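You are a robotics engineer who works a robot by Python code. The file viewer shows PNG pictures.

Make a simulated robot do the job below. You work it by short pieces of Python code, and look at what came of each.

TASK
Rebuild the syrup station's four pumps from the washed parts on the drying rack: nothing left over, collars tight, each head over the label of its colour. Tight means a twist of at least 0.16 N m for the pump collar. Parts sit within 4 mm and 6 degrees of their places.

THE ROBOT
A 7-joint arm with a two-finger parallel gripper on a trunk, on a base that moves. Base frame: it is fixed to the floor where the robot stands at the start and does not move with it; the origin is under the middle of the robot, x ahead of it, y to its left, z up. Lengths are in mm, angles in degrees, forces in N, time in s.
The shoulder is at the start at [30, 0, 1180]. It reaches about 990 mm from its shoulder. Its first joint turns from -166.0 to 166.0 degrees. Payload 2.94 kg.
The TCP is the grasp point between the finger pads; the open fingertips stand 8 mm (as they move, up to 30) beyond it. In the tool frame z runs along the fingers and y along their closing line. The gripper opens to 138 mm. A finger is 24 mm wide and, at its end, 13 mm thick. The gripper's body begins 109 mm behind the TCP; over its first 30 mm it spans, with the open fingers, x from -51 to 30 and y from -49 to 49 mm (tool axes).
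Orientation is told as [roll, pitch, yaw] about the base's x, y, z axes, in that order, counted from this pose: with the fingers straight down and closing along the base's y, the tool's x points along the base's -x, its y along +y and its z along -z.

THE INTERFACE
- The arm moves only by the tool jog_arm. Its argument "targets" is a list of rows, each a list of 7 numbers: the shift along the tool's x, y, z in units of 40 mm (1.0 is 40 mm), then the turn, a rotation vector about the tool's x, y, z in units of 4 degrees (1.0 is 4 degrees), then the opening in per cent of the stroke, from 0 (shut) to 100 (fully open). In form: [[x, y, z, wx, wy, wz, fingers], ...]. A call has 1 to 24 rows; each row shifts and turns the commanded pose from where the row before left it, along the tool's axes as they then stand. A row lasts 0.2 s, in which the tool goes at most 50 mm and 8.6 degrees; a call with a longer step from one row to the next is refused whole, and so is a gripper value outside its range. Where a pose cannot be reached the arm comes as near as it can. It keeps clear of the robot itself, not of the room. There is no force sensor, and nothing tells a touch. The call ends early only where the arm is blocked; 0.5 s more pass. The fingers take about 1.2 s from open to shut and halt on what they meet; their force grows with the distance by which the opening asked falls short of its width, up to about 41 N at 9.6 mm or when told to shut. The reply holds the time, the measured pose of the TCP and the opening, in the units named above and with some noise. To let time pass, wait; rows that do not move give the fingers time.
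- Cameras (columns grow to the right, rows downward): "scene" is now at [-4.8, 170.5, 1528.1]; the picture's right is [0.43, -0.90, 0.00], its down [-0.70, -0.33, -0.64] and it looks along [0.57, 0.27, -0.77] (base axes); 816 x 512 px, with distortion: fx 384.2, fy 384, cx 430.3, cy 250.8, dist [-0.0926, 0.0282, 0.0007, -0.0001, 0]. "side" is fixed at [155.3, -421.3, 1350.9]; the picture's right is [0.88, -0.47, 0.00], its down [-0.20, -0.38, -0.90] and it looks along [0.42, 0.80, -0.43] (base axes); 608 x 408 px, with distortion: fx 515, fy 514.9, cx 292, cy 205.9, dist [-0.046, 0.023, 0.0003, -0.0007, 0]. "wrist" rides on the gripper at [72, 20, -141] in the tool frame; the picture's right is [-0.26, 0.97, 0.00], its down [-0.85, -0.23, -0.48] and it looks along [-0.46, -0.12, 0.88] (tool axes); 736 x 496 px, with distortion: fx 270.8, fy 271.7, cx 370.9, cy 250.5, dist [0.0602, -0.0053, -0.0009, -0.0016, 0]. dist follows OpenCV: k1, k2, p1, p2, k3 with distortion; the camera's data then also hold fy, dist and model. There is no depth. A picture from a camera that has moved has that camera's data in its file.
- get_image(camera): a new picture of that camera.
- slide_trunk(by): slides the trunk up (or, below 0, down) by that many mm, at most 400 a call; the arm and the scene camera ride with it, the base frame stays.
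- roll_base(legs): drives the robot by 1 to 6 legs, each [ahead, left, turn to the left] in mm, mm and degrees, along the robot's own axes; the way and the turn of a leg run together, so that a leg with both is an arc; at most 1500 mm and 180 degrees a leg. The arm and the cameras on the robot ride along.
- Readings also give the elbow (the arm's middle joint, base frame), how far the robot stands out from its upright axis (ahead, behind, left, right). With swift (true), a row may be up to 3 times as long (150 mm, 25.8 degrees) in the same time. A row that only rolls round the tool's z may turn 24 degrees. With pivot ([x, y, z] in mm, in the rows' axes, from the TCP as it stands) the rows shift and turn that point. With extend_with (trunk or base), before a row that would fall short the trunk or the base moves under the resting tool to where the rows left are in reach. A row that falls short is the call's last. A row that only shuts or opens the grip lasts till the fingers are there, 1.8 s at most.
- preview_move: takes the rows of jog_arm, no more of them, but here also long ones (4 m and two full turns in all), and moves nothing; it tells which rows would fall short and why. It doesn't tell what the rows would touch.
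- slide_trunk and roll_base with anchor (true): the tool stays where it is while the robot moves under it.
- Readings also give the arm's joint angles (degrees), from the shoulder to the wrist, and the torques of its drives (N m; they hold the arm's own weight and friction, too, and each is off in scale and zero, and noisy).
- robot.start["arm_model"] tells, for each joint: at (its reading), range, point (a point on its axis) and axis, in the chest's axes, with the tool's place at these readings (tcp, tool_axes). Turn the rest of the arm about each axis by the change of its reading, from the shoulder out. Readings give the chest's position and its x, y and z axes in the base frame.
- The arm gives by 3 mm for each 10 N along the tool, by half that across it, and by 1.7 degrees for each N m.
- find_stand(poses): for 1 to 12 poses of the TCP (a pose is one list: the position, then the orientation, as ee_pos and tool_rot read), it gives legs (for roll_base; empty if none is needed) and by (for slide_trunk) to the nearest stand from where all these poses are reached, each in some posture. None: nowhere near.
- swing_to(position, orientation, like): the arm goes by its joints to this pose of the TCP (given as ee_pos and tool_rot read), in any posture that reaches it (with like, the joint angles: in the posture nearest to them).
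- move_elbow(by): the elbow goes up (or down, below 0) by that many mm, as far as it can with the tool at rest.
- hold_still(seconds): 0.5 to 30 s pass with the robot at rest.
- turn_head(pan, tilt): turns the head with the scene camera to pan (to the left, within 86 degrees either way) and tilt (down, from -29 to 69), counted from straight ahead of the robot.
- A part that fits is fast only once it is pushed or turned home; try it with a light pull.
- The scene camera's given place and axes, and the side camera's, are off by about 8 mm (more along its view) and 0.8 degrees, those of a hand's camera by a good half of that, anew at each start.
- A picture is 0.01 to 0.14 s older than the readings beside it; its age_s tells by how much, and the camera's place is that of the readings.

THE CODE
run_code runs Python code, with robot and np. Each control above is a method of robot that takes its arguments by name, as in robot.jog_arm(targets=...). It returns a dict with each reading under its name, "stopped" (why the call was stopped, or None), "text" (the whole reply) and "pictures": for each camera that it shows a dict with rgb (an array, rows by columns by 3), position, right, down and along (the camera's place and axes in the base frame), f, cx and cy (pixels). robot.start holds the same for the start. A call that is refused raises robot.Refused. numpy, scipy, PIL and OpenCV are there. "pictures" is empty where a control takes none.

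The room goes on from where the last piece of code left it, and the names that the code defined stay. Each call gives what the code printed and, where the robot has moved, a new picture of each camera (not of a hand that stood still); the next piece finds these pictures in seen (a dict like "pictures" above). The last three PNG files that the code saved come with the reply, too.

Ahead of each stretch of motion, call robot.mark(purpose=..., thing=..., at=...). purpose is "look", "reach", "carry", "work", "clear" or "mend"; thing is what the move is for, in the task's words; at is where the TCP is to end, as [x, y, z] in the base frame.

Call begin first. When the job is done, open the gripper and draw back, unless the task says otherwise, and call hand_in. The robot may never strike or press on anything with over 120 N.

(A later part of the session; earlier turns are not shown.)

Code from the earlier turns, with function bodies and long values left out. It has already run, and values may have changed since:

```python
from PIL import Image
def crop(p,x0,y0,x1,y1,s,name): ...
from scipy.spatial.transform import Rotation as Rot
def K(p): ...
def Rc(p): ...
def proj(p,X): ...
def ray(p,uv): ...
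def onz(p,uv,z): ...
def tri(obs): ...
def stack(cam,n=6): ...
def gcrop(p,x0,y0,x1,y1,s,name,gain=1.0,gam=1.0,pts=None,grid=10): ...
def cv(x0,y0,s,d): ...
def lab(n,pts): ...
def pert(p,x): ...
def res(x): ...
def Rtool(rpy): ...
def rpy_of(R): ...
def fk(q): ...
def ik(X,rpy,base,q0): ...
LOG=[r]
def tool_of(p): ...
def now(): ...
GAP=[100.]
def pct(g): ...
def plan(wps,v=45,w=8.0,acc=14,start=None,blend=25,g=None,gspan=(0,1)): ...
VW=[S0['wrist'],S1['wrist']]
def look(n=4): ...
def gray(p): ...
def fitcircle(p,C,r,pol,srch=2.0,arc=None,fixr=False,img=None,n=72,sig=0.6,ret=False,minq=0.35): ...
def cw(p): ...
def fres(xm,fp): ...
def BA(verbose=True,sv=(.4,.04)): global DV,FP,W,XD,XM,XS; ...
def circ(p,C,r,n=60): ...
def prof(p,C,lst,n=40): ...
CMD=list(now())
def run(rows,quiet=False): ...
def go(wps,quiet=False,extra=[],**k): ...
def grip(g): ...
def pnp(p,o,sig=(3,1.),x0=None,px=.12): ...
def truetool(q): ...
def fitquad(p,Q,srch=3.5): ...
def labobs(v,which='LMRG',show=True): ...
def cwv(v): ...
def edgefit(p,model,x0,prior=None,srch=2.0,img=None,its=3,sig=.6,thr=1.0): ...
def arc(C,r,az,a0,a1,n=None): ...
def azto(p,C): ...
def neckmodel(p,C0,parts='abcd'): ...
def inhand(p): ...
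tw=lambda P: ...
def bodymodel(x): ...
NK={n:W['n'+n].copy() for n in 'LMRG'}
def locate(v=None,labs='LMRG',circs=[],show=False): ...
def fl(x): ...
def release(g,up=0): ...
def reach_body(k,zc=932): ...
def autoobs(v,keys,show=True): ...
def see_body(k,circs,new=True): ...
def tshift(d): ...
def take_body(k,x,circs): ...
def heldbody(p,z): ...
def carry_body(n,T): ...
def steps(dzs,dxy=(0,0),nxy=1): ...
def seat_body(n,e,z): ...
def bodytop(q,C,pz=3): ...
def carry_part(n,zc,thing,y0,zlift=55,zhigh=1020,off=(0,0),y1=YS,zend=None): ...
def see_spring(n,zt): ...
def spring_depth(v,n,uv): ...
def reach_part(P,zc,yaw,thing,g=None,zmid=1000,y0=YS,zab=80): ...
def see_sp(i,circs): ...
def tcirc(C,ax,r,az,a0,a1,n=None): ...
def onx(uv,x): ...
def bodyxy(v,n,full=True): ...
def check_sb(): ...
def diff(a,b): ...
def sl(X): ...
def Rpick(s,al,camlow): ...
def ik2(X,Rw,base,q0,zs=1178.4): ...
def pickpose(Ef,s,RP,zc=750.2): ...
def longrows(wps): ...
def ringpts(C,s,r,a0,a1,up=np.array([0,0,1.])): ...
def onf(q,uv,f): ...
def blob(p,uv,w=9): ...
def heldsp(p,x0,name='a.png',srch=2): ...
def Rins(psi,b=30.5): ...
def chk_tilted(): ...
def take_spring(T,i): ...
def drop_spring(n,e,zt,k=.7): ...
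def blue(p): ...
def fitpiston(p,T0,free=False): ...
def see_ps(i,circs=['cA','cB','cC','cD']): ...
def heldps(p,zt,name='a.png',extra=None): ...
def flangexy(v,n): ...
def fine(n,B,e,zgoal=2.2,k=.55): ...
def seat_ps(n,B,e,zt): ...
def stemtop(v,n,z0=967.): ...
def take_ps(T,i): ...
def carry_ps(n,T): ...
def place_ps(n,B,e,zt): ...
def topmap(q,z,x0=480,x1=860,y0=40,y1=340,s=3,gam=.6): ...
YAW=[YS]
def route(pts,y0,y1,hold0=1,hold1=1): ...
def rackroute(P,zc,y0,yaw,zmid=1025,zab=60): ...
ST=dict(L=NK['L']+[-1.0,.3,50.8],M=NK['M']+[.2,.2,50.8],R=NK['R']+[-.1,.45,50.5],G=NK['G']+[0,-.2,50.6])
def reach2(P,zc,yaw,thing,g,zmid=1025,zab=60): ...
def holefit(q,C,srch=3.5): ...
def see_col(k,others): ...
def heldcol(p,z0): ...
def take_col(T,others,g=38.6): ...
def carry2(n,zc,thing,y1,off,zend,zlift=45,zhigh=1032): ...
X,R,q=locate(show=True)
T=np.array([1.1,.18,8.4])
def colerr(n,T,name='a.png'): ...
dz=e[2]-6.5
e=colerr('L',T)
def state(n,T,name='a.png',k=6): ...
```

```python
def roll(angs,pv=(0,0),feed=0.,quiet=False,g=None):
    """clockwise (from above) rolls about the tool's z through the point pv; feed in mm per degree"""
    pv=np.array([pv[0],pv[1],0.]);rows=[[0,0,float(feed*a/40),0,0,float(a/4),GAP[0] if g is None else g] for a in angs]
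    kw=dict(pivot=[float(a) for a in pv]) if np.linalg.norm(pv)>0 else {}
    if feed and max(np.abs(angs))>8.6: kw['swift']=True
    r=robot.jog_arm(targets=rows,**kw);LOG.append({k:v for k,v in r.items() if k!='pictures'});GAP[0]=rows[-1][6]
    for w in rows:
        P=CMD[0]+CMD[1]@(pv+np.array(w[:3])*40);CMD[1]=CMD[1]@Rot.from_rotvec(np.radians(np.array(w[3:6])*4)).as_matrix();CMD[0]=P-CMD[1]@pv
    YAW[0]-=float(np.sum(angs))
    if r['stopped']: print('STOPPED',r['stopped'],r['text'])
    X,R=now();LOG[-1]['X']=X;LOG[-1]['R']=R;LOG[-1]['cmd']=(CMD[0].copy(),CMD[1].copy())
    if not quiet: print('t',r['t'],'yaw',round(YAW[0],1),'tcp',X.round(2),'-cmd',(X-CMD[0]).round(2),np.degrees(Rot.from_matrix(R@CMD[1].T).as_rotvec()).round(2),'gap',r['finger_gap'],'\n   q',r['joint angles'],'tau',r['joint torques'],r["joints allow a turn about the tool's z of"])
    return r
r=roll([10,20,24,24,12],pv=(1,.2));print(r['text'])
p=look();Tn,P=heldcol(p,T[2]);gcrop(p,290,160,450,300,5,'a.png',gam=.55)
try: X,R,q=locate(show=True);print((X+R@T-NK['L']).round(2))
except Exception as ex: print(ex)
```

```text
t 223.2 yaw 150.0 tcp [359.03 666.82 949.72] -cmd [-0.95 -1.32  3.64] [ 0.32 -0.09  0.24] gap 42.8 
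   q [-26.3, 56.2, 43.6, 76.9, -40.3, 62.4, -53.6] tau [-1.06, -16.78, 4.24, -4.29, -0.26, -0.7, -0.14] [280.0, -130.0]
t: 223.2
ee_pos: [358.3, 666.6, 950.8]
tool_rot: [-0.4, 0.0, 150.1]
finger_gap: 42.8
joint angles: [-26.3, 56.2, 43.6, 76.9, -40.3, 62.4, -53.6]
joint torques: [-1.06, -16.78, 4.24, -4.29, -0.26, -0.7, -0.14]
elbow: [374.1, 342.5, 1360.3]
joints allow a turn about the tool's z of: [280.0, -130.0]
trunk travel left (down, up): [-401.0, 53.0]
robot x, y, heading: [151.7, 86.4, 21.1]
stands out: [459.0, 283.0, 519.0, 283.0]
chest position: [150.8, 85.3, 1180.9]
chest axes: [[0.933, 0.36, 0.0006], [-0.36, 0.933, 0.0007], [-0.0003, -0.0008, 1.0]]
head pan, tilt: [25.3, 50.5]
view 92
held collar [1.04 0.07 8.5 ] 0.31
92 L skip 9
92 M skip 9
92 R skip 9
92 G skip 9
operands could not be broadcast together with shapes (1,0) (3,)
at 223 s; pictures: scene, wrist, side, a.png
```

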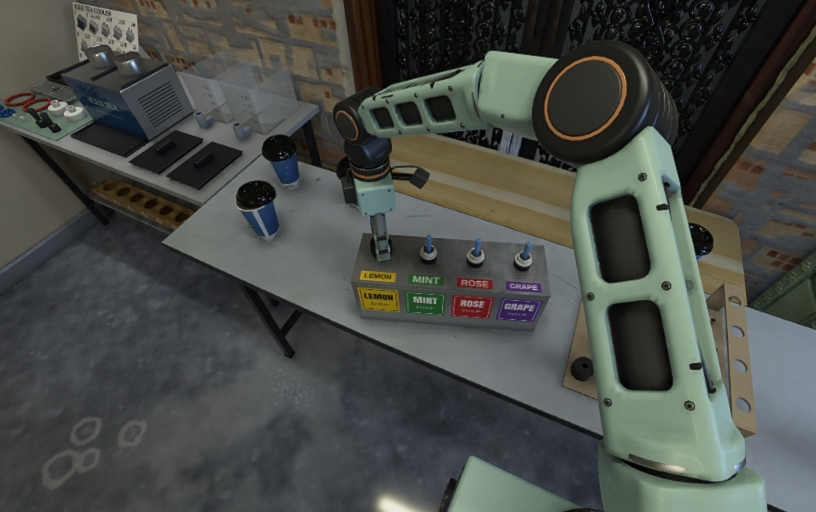

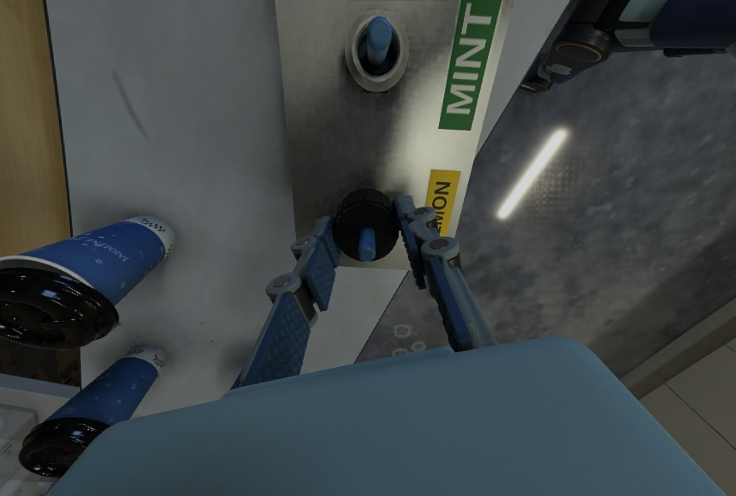

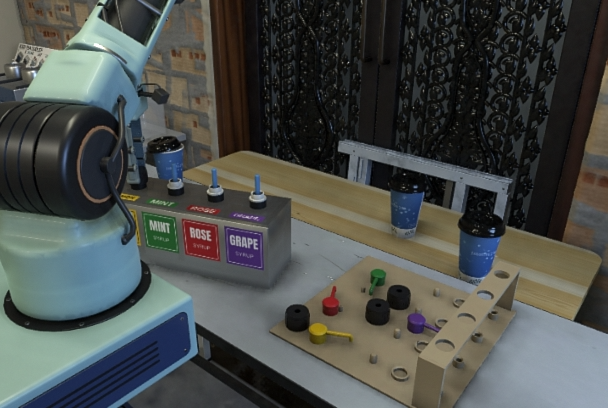

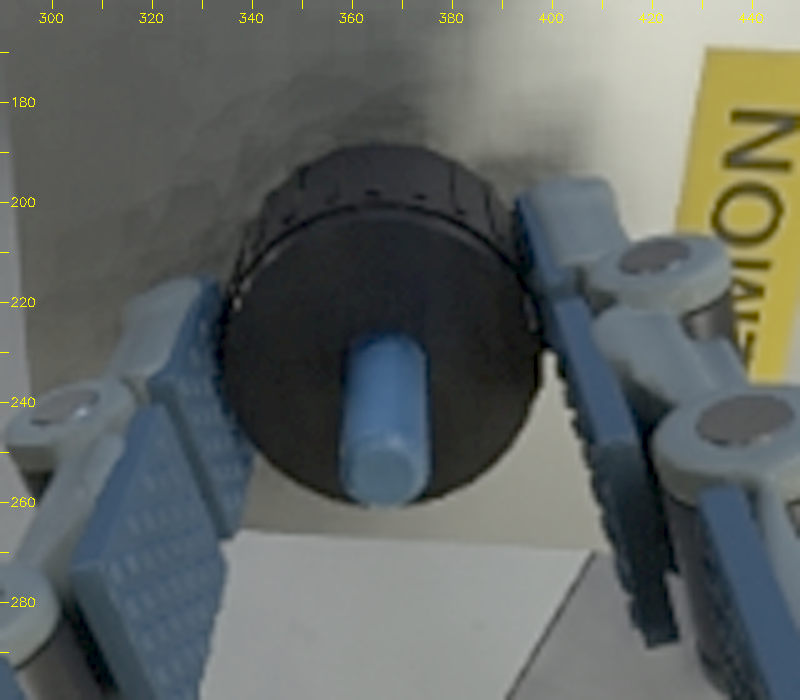

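```python
r=roll([12,24,24,24,24],pv=(1,.2))
def chk(n,T,name='a.png'):
    p=look();Tn,P=heldcol(p,T[2]);gcrop(p,290,160,450,300,5,name,gam=.55)
    try: X,R,q=locate();c=X+R@T;print('collar top - neck',(c-NK[n]).round(2),'bottom',round(c[2]-32,2))
    except Exception as ex: print('no label')
chk('L',T)
```

```text
t 224.6 yaw 42.0 tcp [359.3  666.51 950.06] -cmd [-2.31 -1.48  3.99] [ 0.34 -0.39  0.1 ] gap 42.8 
   q [-38.2, 50.0, 21.6, 77.2, -20.3, 56.1, 43.1] tau [-0.39, -16.37, 1.33, -5.65, -0.37, -0.22, -0.09] [170.0, -240.0]
view 93
held collar [1.13 0.23 7.97] 0.23
located [359.75 666.71 948.8 ] [-0.   -0.52 42.49] n 12 rms 0.15 dv [-0.54 -0.21  1.33  0.01 -0.19  0.33] true-cmd [-1.87 -1.28  2.72]
collar top - neck [-0.48 -0.29 25.69] bottom 908.39
at 225 s; pictures: scene, wrist, side, a.png
```

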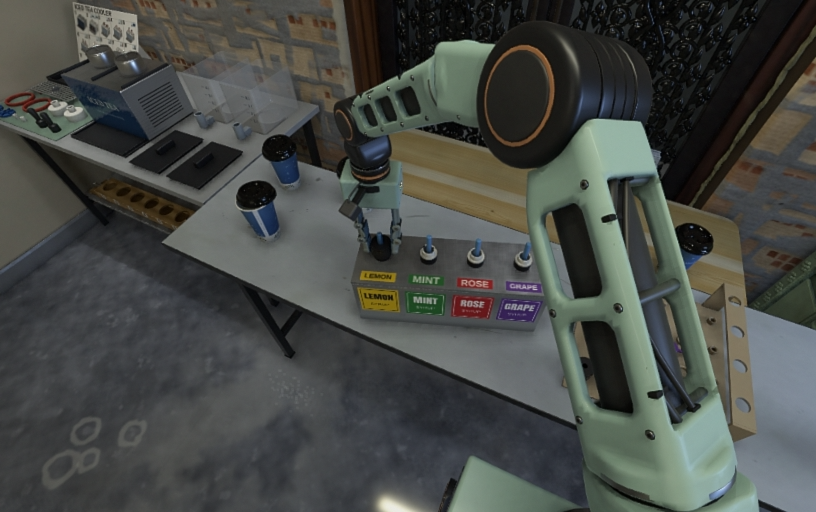

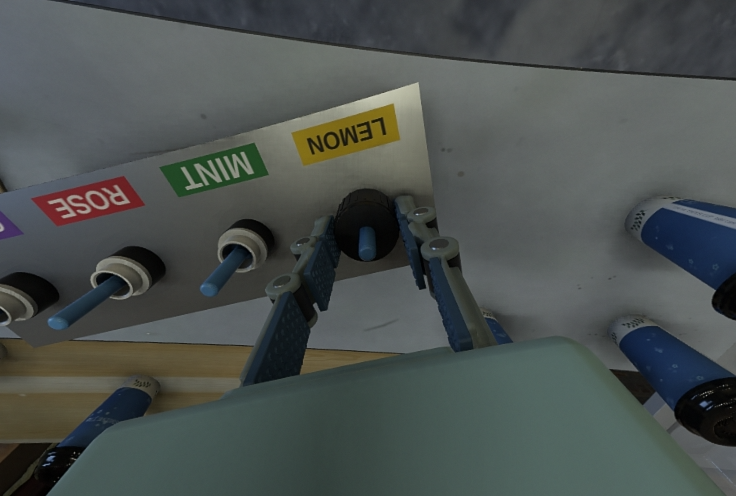

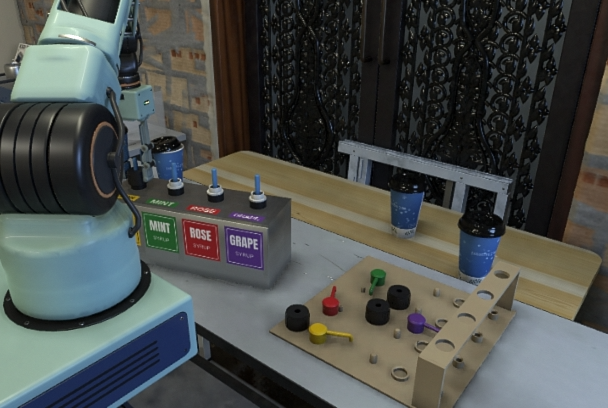

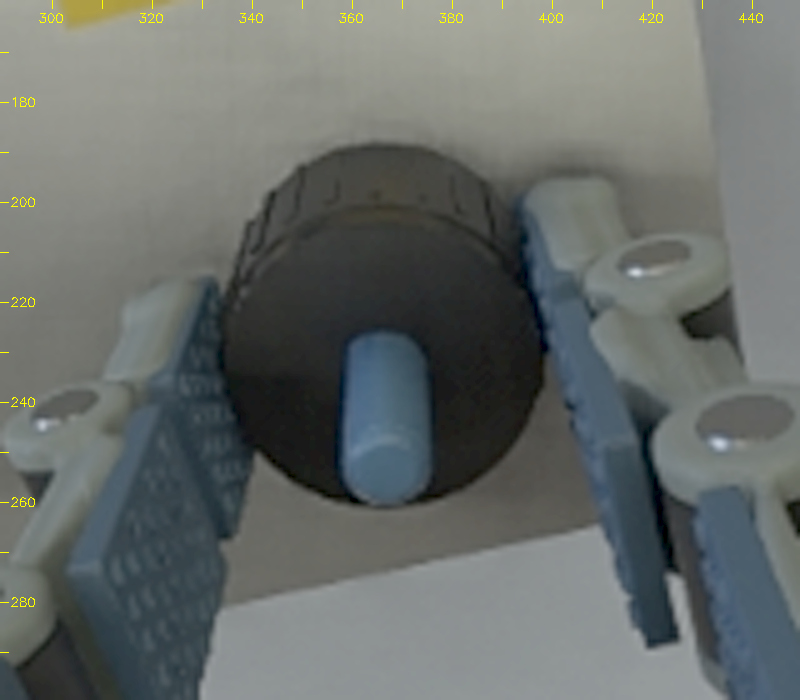

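```python
p=look();v=len(VW)-1
o=labobs(v,'LMRG');q,s=pnp(p,o,sig=(2.,.5),px=.15);X,R=truetool(q);print(X.round(2),rpy_of(R).round(2),s.x.round(2),np.sqrt(np.mean(s.fun[:-6]**2))*.15)
for v in (90,91,92,93,v):
    qh=inhand(VW[v]);I=qh['rgb'].astype(float);C=np.array([1,.2,-16.]);az=azto(qh,C)
    x,e,pts=edgefit(qh,lambda x:[(arc(x,4.75,az,75,285),x,-1)],C,img=I[...,2]-I[...,0],prior=np.array([3,3,10]),srch=3,its=4);print(v,x.round(2),round(e,2))
Image.fromarray(np.hstack([gcrop(VW[v],340,180,395,270,6,None,gam=.55) for v in (90,91,92,len(VW)-1)])).save('a.png')
```

```text
view 94
94 L [-0.44  0.13] [21.9 70.2 22.  70.1] 0.07
94 M [-0.62 -0.82] [22.  70.2 21.9 70.2] 0.07
94 R [-0.82 -1.76] [21.9 70.1 22.  70.1] 0.07
94 G skip 9
[359.47 666.57 949.08] [-0.01 -0.73 42.56] [-0.77 -0.92  0.92  0.2  -0.27  0.37] 0.0555505098586297
90 [-4.47 -1.69 -7.96] 0.55
91 [ -0.75  -0.9  -14.01] 0.48
92 [  1.78   1.   -19.19] 0.17
93 [  2.77   1.29 -19.57] 0.15
94 [  2.46   1.2  -19.09] 0.18
at 225 s; pictures: a.png
```

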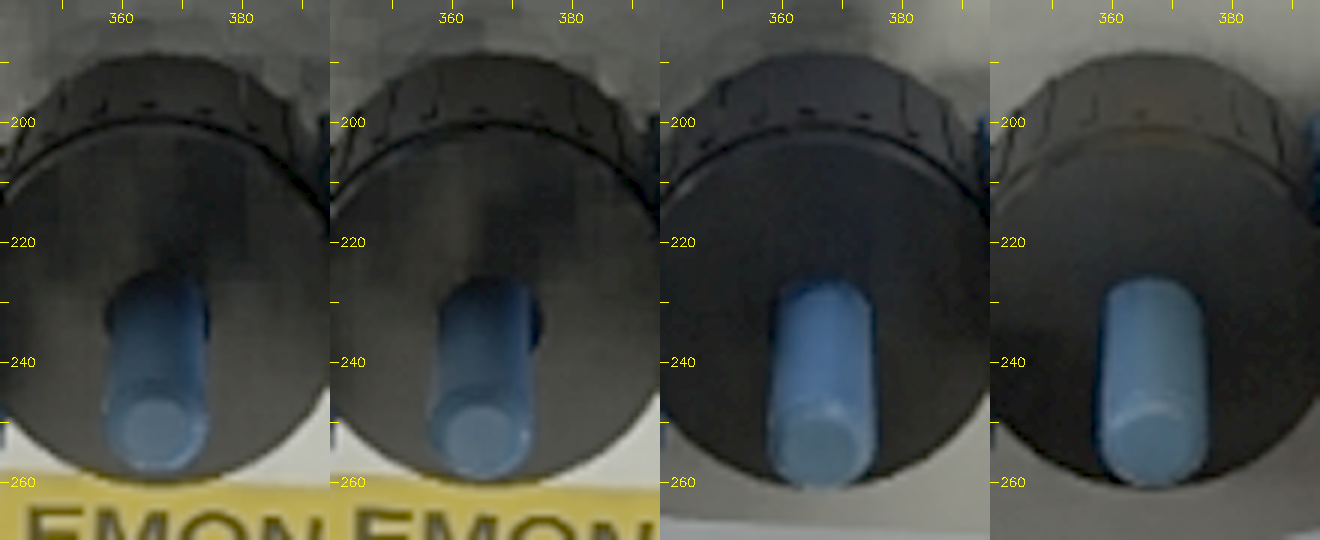

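```python
for i in range(3):
    r=roll([20,20],pv=(1,.2))
    if abs(r['joint torques'][6]+.12)>.12: break
chk('L',T)
```

```text
t 225.4 yaw 2.0 tcp [360.94 666.17 949.19] -cmd [-0.81 -1.14  3.11] [ 0.18 -0.5   0.24] gap 42.8 
   q [-43.9, 48.8, 12.3, 77.0, -11.6, 55.1, 77.6] tau [-1.0, -16.73, 0.79, -4.38, -0.04, 0.05, -0.07] [130.0, -280.0]
t 226.2 yaw -38.0 tcp [359.09 665.27 948.38] -cmd [-2.31 -1.42  2.3 ] [ 0.46 -0.32  0.19] gap 42.8 
   q [-48.8, 48.2, 4.0, 77.6, -3.8, 53.9, 112.7] tau [-0.13, -17.72, -0.55, -5.53, -0.38, 0.09, -0.06] [90.0, -320.0]
t 226.9 yaw -78.0 tcp [358.95 664.73 948.85] -cmd [-1.81 -1.72  2.78] [ 0.56 -0.41  0.17] gap 42.8 
   q [-54.9, 48.0, -5.7, 78.0, 5.0, 53.5, 147.1] tau [-1.35, -17.08, -0.14, -5.18, 0.14, 0.47, -0.06] [50.0, -360.0]
view 95
held collar [0.89 0.27 8.48] 0.27
located [359.52 665.87 947.92] [  0.52   0.47 -77.82] n 4 rms 0.04 dv [ 0.5  -1.44  0.28 -0.01 -0.    0.01] true-cmd [-1.23 -0.58  1.84]
collar top - neck [ 0.17  0.62 24.83] bottom 907.53
at 227 s; pictures: scene, wrist, side, a.png
```

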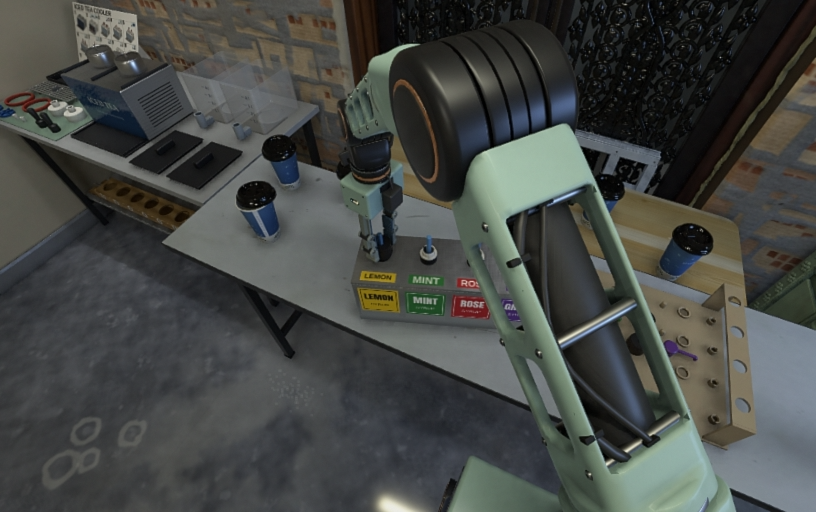

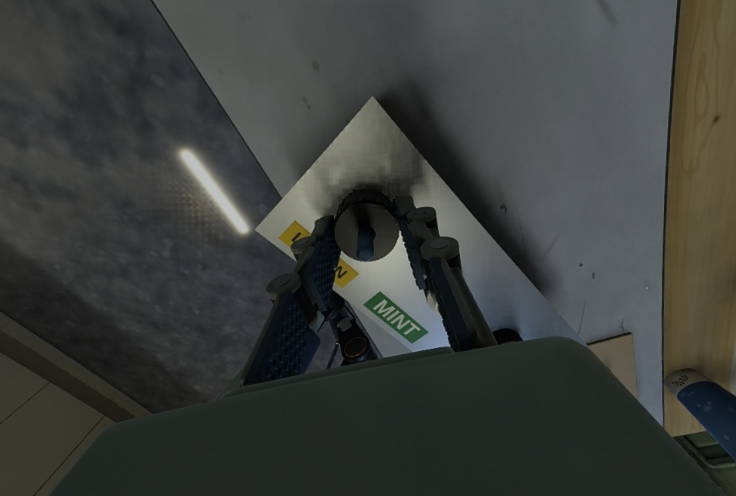

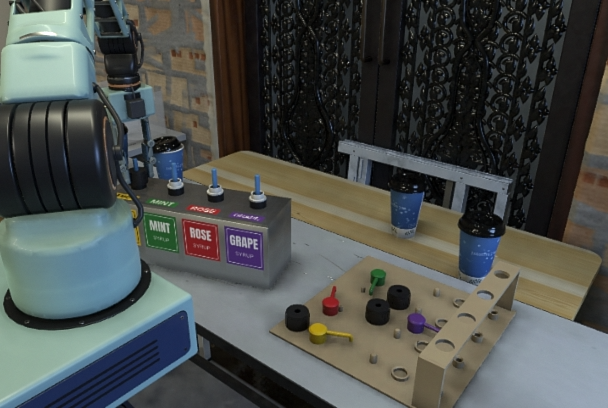

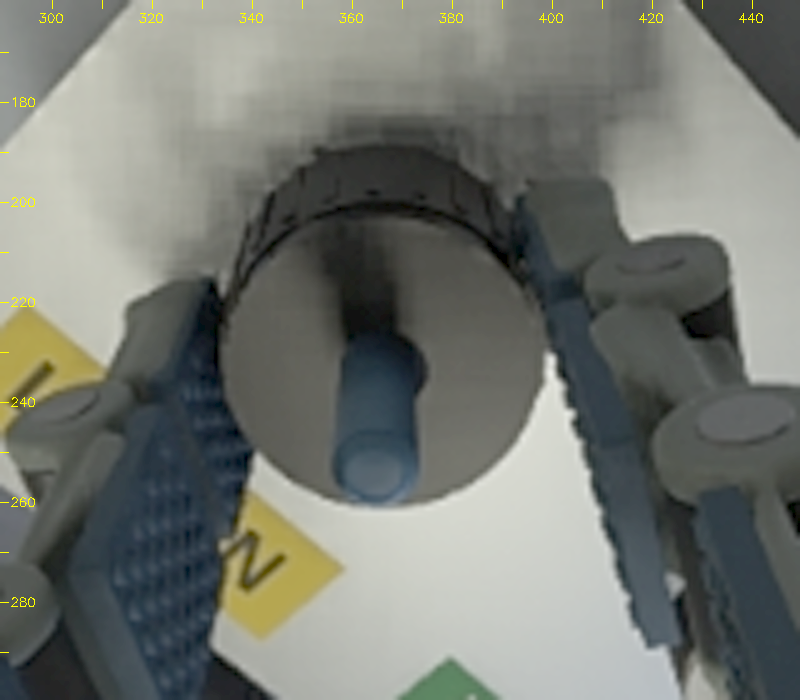

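```python
r=roll([18,18],pv=(1,.2),feed=0);chk('L',T)
```

```text
t 227.8 yaw -114.0 tcp [358.93 666.01 946.62] -cmd [-1.22 -0.63  0.54] [ 0.47 -0.37  0.24] gap 42.8 
   q [-66.2, 50.4, -24.3, 77.8, 22.3, 55.9, 172.2] tau [-0.54, -17.39, -2.19, -4.61, -0.18, 0.78, -0.04] [20.0, -360.0]
view 96
held collar [1.02 0.25 8.13] 0.23
located [359.18 666.54 947.93] [   0.16    0.58 -113.73] n 8 rms 0.11 dv [-0.21  0.1  -1.42 -0.   -0.02  0.02] true-cmd [-0.97 -0.09  1.85]
collar top - neck [ 0.5   1.1  24.84] bottom 907.54
at 228 s; pictures: scene, wrist, side, a.png
```

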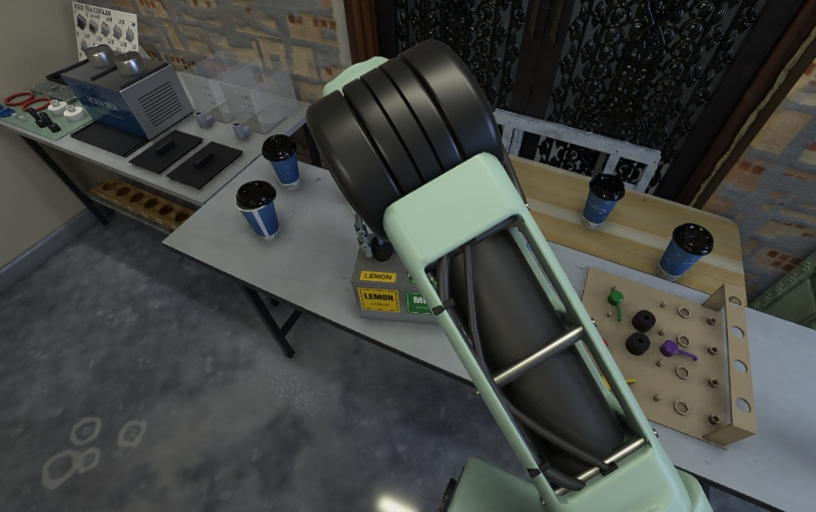

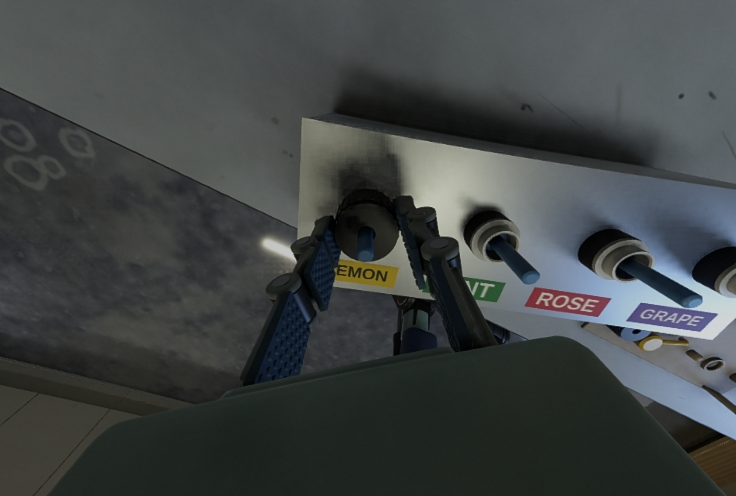

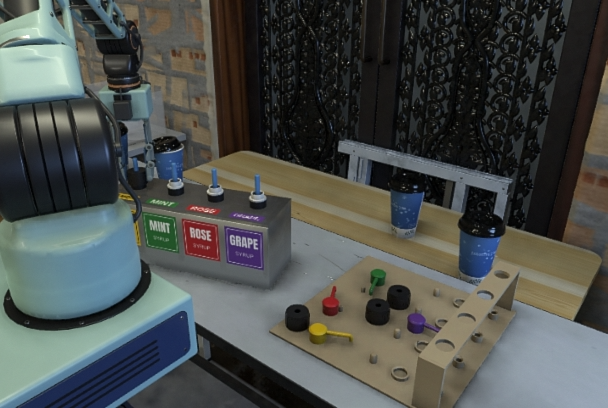

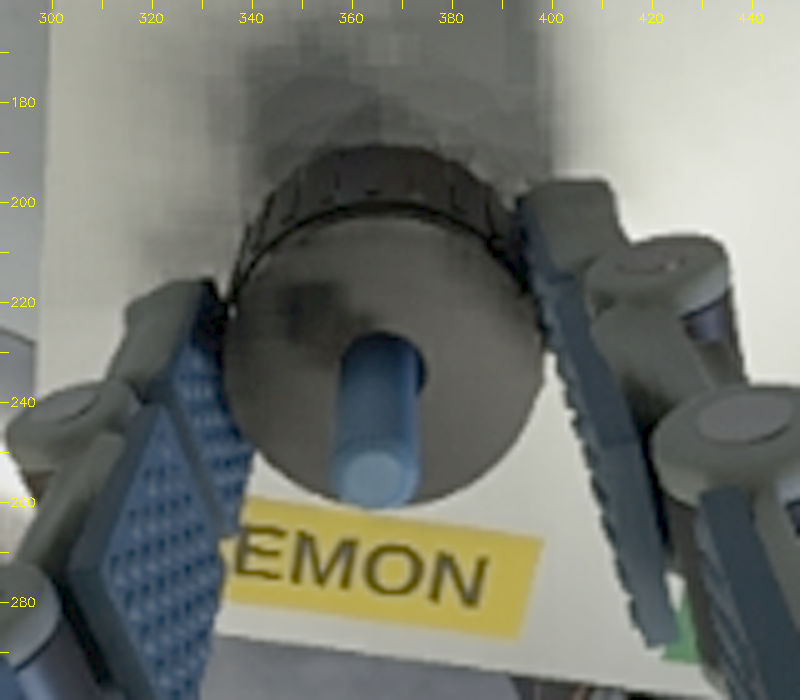

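```python
def rollrows(rows,pv=(0,0),quiet=False):
    """rows of (clockwise angle, feed down mm, gap mm or None)"""
    pv=np.array([pv[0],pv[1],0.]);rr=[];g=GAP[0]
    for a,dz,gm in rows:
        g=g if gm is None else pct(gm);rr.append([0,0,float(dz/40),0,0,float(a/4),float(g)])
    kw=dict(pivot=[float(a) for a in pv]) if np.linalg.norm(pv)>0 else {}
    r=robot.jog_arm(targets=rr,**kw);LOG.append({k:v for k,v in r.items() if k!='pictures'});GAP[0]=g
    for w in rr:
        P=CMD[0]+CMD[1]@(pv+np.array(w[:3])*40);CMD[1]=CMD[1]@Rot.from_rotvec(np.radians(np.array(w[3:6])*4)).as_matrix();CMD[0]=P-CMD[1]@pv
    YAW[0]-=float(sum(a[0] for a in rows))
    if r['stopped']: print('STOPPED',r['stopped'],r['text'])
    X,R=now();LOG[-1]['X']=X;LOG[-1]['R']=R;LOG[-1]['cmd']=(CMD[0].copy(),CMD[1].copy())
    if not quiet: print('t',r['t'],'yaw',round(YAW[0],1),'tcp',X.round(2),'-cmd',(X-CMD[0]).round(2),np.degrees(Rot.from_matrix(R@CMD[1].T).as_rotvec()).round(2),'gap',r['finger_gap'],'\n   q',r['joint angles'],'tau',r['joint torques'],r["joints allow a turn about the tool's z of"])
    return r
def spin(total,feed=0.):
    """rows for a smooth roll; the feed goes into the slow first and last rows"""
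    s=np.sign(total);a=abs(total);n=int(np.ceil((a-16)/23.9))
    return [(8*s,feed*.6,None)]+[(s*(a-16)/n,0,None)]*n+[(8*s,feed*.4,None)]
def regrip(back,pv,g=38.6,dz=0.):
    return rollrows([(0,0,53)]+spin(-back,dz)+[(0,0,None),(0,0,g)],pv)
PV=(1,.2)
r=regrip(314,PV,dz=-1.0)
chk('L',np.array([1,.2,7.6]),'b.png')
for i in range(4):
    r=rollrows([(8,.4,None),(18,0,None),(14,0,None)],PV)
    if abs(r['joint torques'][6]+.12)>.14: break
chk('L',np.array([1,.2,7.6]))
```

```text
t 232.4 yaw 200.0 tcp [358.54 665.97 945.78] -cmd [-1.19 -1.35 -1.3 ] [ 0.33 -0.37  0.19] gap 41.5 
   q [-28.1, 54.9, 40.0, 77.6, -37.6, 60.6, -104.7] tau [-1.33, -18.93, 5.31, -5.51, -0.02, -0.28, -0.07] [330.0, -80.0]
view 97
held collar [1.5  0.4  7.26] 0.35
located [357.97 665.91 946.5 ] [  -0.18    0.46 -159.83] n 4 rms 0.06 dv [ 0.01  0.84 -0.37  0.   -0.   -0.02] true-cmd [-1.76 -1.41 -0.57]
collar top - neck [-0.32 -0.34 24.21] bottom 906.91
t 233.4 yaw 160.0 tcp [359.98 667.01 945.8 ] -cmd [ 0.11 -0.99 -0.87] [ 0.12 -0.08 -0.15] gap 41.5 
   q [-32.5, 52.6, 31.8, 77.0, -29.5, 58.5, -69.1] tau [-0.73, -19.97, 3.74, -6.23, -0.13, -0.55, -0.05] [290.0, -120.0]
t 234.8 yaw 120.0 tcp [359.05 667.8  946.76] -cmd [-1.36 -0.63  0.48] [ 0.1  -0.21  0.09] gap 41.5 
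   q [-37.4, 50.6, 23.2, 77.0, -21.6, 56.5, -34.0] tau [-0.54, -21.93, 3.51, -6.99, 0.02, 0.35, -0.21] [250.0, -160.0]
t 235.8 yaw 80.0 tcp [359.53 666.75 945.87] -cmd [-1.58 -1.67 -0.01] [ 0.41 -0.32 -0.17] gap 41.5 
   q [-42.7, 49.0, 14.2, 77.4, -13.5, 54.7, 1.2] tau [-1.55, -21.83, 2.41, -7.09, 0.31, 0.67, -0.1] [210.0, -200.0]
t 237.1 yaw 40.0 tcp [360.36 666.78 945.71] -cmd [-1.28 -1.17  0.23] [ 0.08 -0.47  0.08] gap 41.5 
   q [-48.2, 48.5, 5.2, 77.1, -5.2, 54.4, 35.7] tau [0.83, -23.81, 0.15, -7.58, -0.43, 0.67, -0.2] [170.0, -240.0]
view 98
held collar [1.92 0.   6.59] 0.43
located [360.14 667.21 945.  ] [-0.21 -0.41 40.11] n 12 rms 0.07 dv [ 0.37 -0.35  0.61 -0.   -0.04  0.02] true-cmd [-1.49 -0.75 -0.48]
collar top - neck [-0.04  0.28 22.69] bottom 905.39
at 237 s; pictures: scene, wrist, side, b.png, a.png
```

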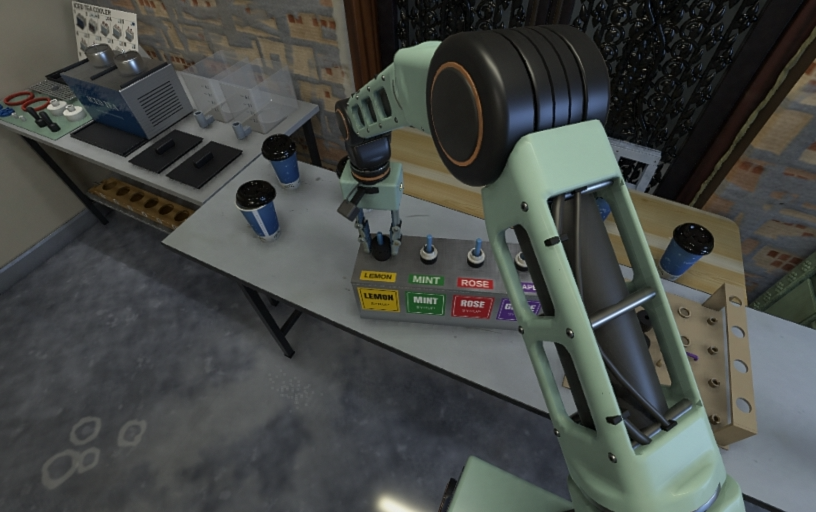

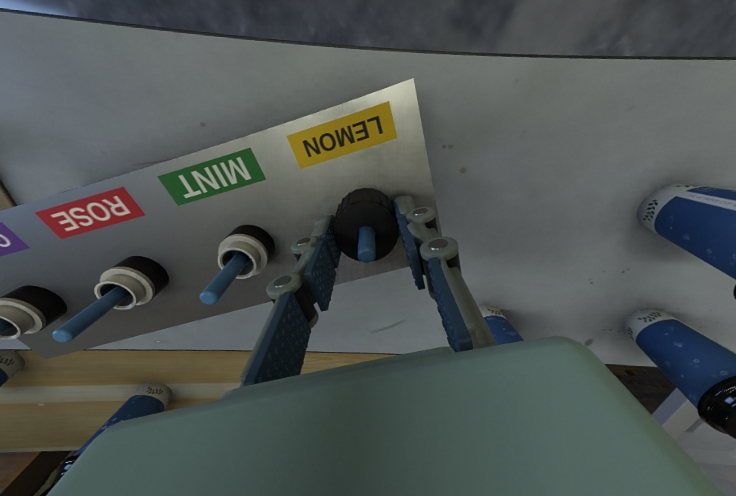

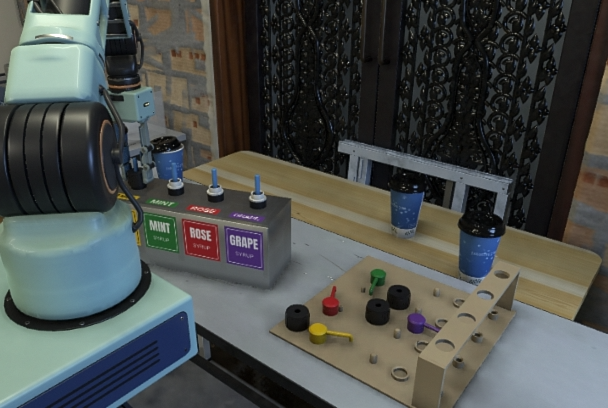

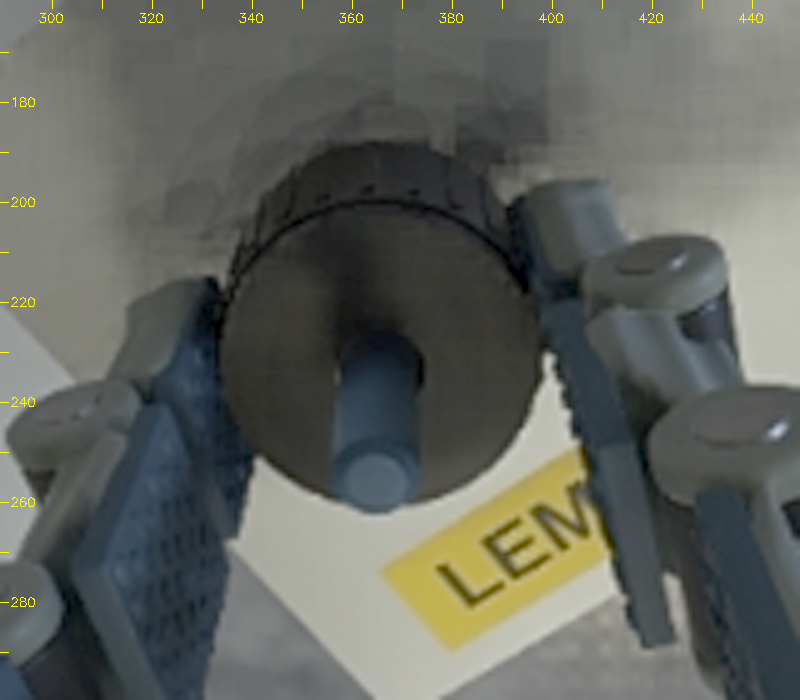

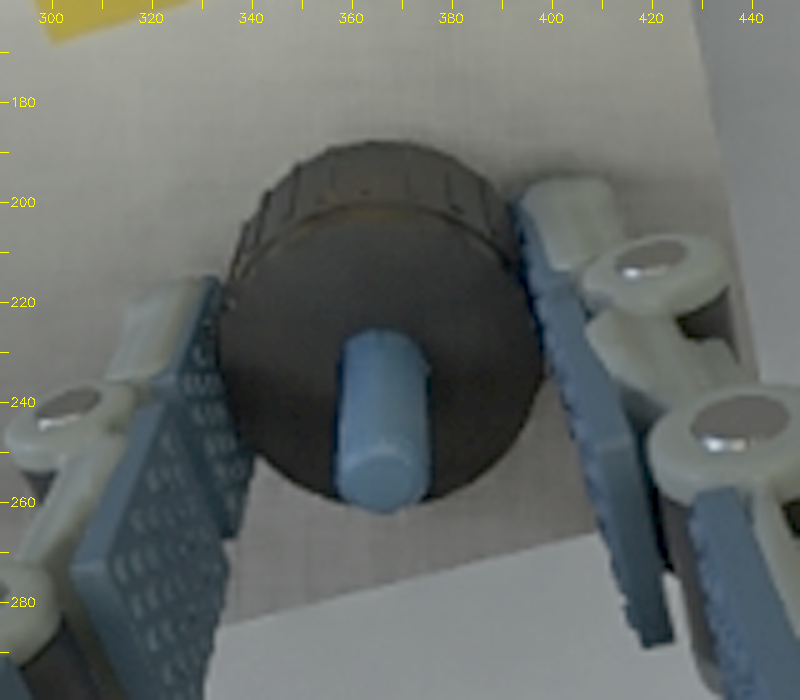

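```python
for i in range(3):
    r=rollrows([(8,.9 if i==0 else .4,None),(18,0,None),(14,0,None)],PV)
    if r['joint torques'][6]+.12>.14: break
chk('L',np.array([1,.2,7.6]))
```

```text
t 238.2 yaw 0.0 tcp [361.15 665.96 944.56] -cmd [-0.59 -1.3  -0.02] [ 0.28 -0.28 -0.09] gap 41.5 
   q [-53.5, 48.4, -3.8, 77.4, 3.3, 54.1, 70.3] tau [0.43, -22.55, -1.99, -7.72, -0.57, 0.06, -0.06] [130.0, -280.0]
t 239.1 yaw -40.0 tcp [360.52 665.26 944.75] -cmd [-0.86 -1.41  0.57] [ 0.07 -0.29 -0.07] gap 41.5 
   q [-59.2, 48.9, -12.8, 77.4, 11.6, 54.7, 105.1] tau [0.33, -22.35, -3.4, -7.49, -0.62, -0.11, -0.07] [90.0, -320.0]
t 240.0 yaw -80.0 tcp [359.78 665.21 943.7 ] -cmd [-0.94 -1.24 -0.08] [ 0.3  -0.17 -0.18] gap 41.5 
   q [-64.4, 50.0, -21.6, 77.8, 19.9, 55.6, 139.9] tau [-0.17, -22.86, -3.88, -7.69, -0.28, -0.37, -0.11] [50.0, -360.0]
view 99
held collar [2.01 0.25 7.45] 0.26
located [360.5  665.52 945.56] [  0.21   0.26 -80.13] n 4 rms 0.19 dv [ 0.65  0.54 -1.82 -0.   -0.02  0.05] true-cmd [-0.22 -0.93  1.78]
collar top - neck [ 1.19  0.13 23.26] bottom 905.96
at 240 s; pictures: scene, wrist, side, a.png
```

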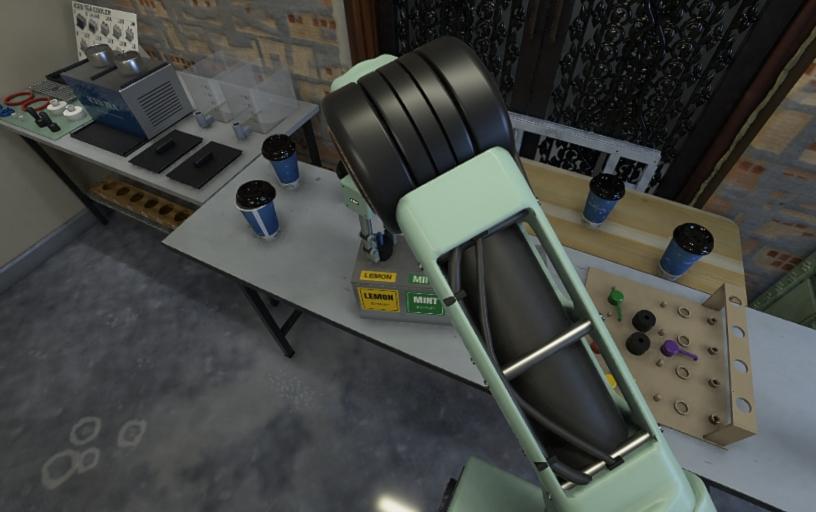

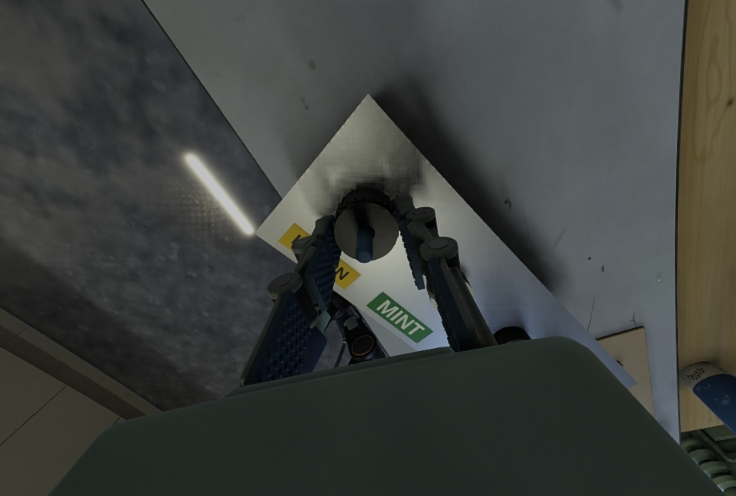

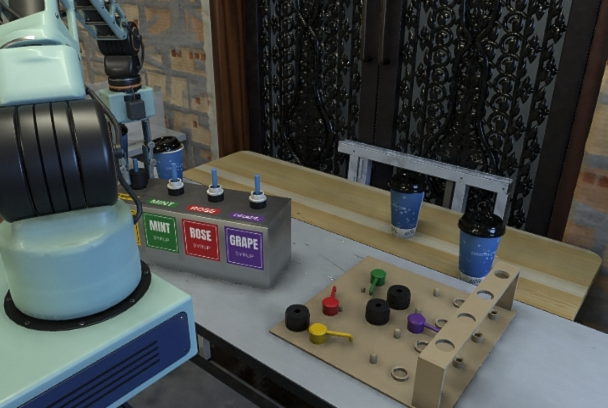

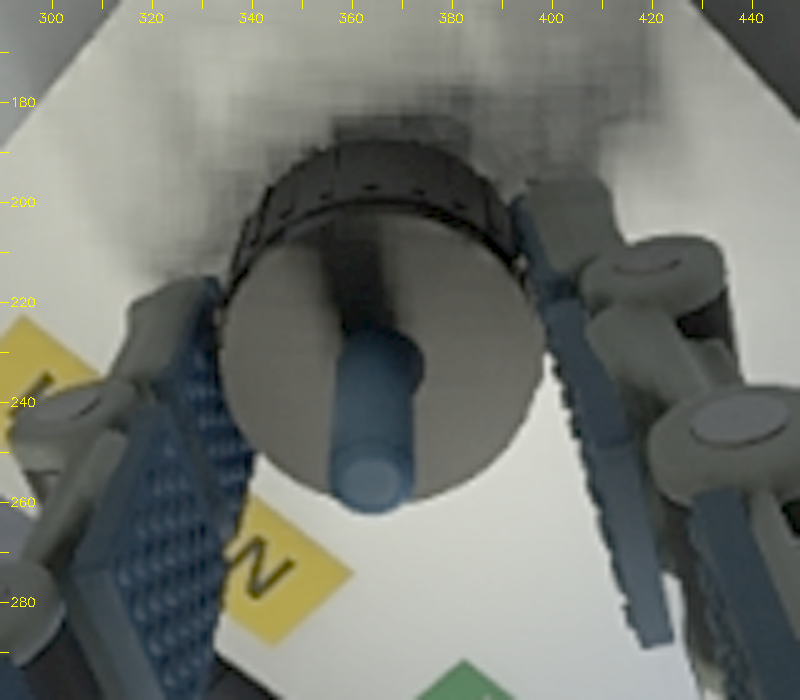

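```python
r=rollrows([(8,.8,None),(14,0,None),(10,0,None)],PV)
chk('L',np.array([1.8,.2,7.4]))
```

```text
t 240.9 yaw -112.0 tcp [358.63 664.76 944.74] -cmd [-1.55 -1.86  1.76] [-0.17 -0.06  0.16] gap 41.5 
   q [-68.3, 51.8, -28.3, 77.2, 26.2, 57.5, 168.0] tau [0.64, -21.21, -4.88, -7.85, -0.19, -0.92, -0.06] [20.0, -360.0]
view 100
held collar [1.83 0.23 7.68] 0.35
located [359.35 665.91 944.36] [   0.08   -0.12 -111.74] n 8 rms 0.14 dv [-0.14 -1.34 -0.31 -0.01 -0.01  0.11] true-cmd [-0.83 -0.71  1.38]
collar top - neck [ 0.85  1.04 22.25] bottom 904.95
at 241 s; pictures: scene, wrist, side, a.png
```

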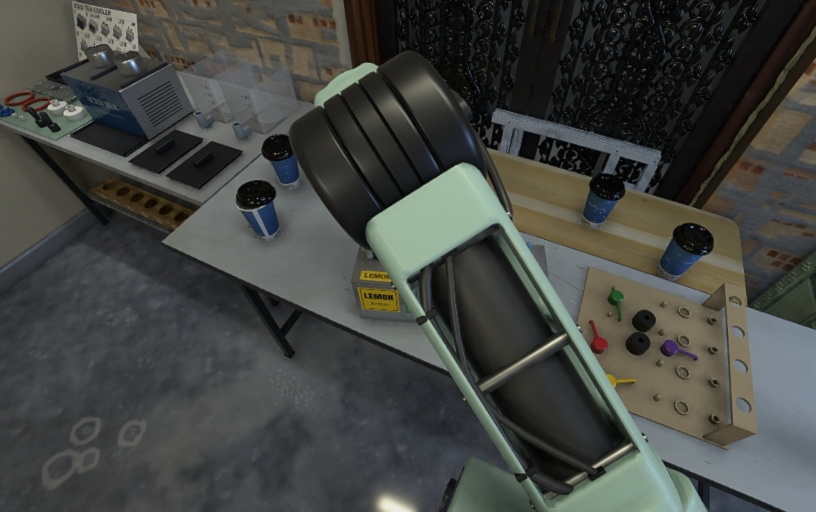

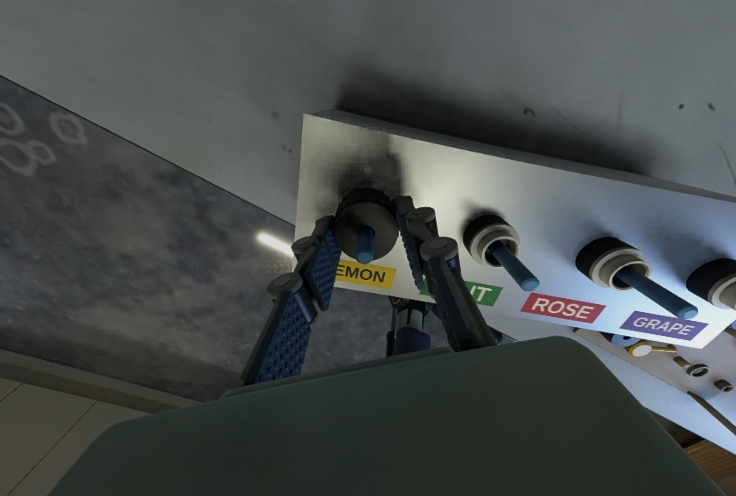

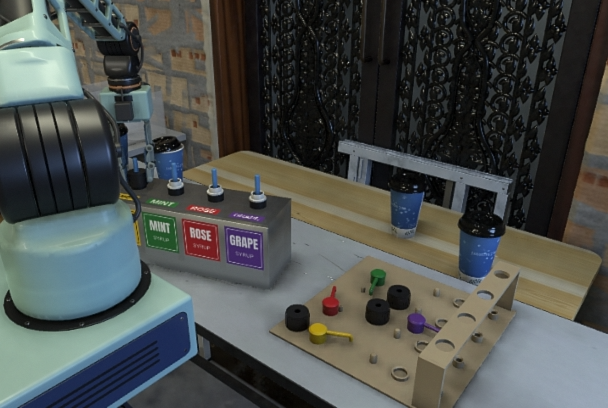

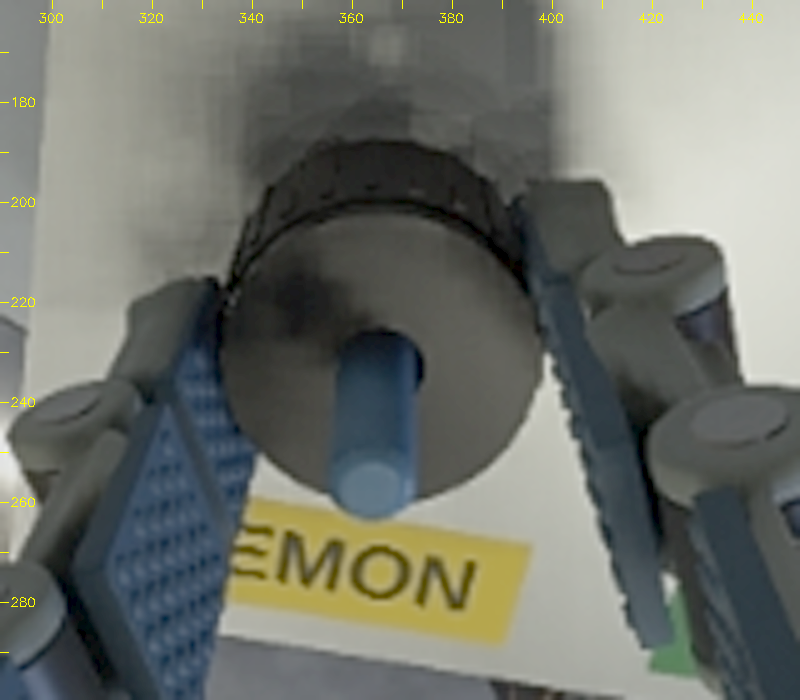

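```python
PV=(1.4,.2)
r=regrip(312,PV,dz=-.5)
chk('L',np.array([1.4,.2,7.0]),'b.png')
for i in range(4):
    r=rollrows([(8,.7 if i==0 else .4,None),(18,0,None),(14,0,None)],PV)
    if r['joint torques'][6]+.12>.14: break
chk('L',np.array([1.4,.2,7.0]))
```

```text
t 245.7 yaw 200.0 tcp [359.96 667.43 945.85] -cmd [ 0.46 -0.12  2.38] [ 0.02 -0.42  0.24] gap 42.7 
   q [-28.5, 55.0, 39.4, 77.1, -37.1, 60.7, -105.2] tau [-1.76, -16.38, 4.44, -4.37, 0.13, -0.17, -0.07] [330.0, -80.0]
view 101
held collar [1.83 0.57 5.84] 0.47
located [358.71 666.39 945.68] [   0.12    0.39 -159.76] n 4 rms 0.05 dv [ 0.92  1.06  0.78  0.01 -0.    0.01] true-cmd [-0.79 -1.16  2.2 ]
collar top - neck [ 0.79  0.24 23.99] bottom 906.69
t 246.7 yaw 160.0 tcp [357.68 666.64 945.99] -cmd [-1.96 -1.87  3.21] [-0.1  -0.51  0.44] gap 42.7 
   q [-32.3, 53.1, 32.6, 76.7, -31.0, 59.0, -68.8] tau [-1.49, -16.45, 3.97, -5.35, 0.06, -1.21, -0.09] [290.0, -120.0]
t 247.6 yaw 120.0 tcp [359.49 667.89 944.87] -cmd [-0.87 -1.26  2.49] [ 0.04 -0.55  0.27] gap 42.7 
   q [-37.1, 51.1, 24.0, 76.7, -22.9, 56.8, -33.3] tau [-1.04, -16.72, 2.48, -5.31, -0.12, -0.57, -0.09] [250.0, -160.0]
t 248.5 yaw 80.0 tcp [358.28 667.48 943.83] -cmd [-3.05 -1.71  1.85] [ 0.11 -0.51  0.26] gap 42.7 
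   q [-42.3, 49.7, 15.1, 76.8, -14.6, 55.2, 1.6] tau [-1.1, -16.47, 1.61, -5.89, -0.04, -0.65, -0.13] [210.0, -200.0]
t 249.4 yaw 40.0 tcp [359.54 667.08 944.33] -cmd [-2.56 -1.51  2.75] [ 0.01 -0.1   0.32] gap 42.7 
   q [-47.5, 49.0, 6.2, 76.7, -5.9, 54.6, 35.8] tau [0.02, -17.71, -0.26, -4.98, -0.33, -0.18, -0.1] [170.0, -240.0]
view 102
held collar [1.26 0.26 8.36] 0.38
located [360.36 666.9  943.6 ] [-0.08 -0.08 40.98] n 8 rms 0.47 dv [-1.33  0.21  0.95  0.   -0.3   0.59] true-cmd [-1.73 -1.69  2.02]
collar top - neck [-0.16 -0.32 21.9 ] bottom 904.6
at 249 s; pictures: scene, wrist, side, b.png, a.png
```

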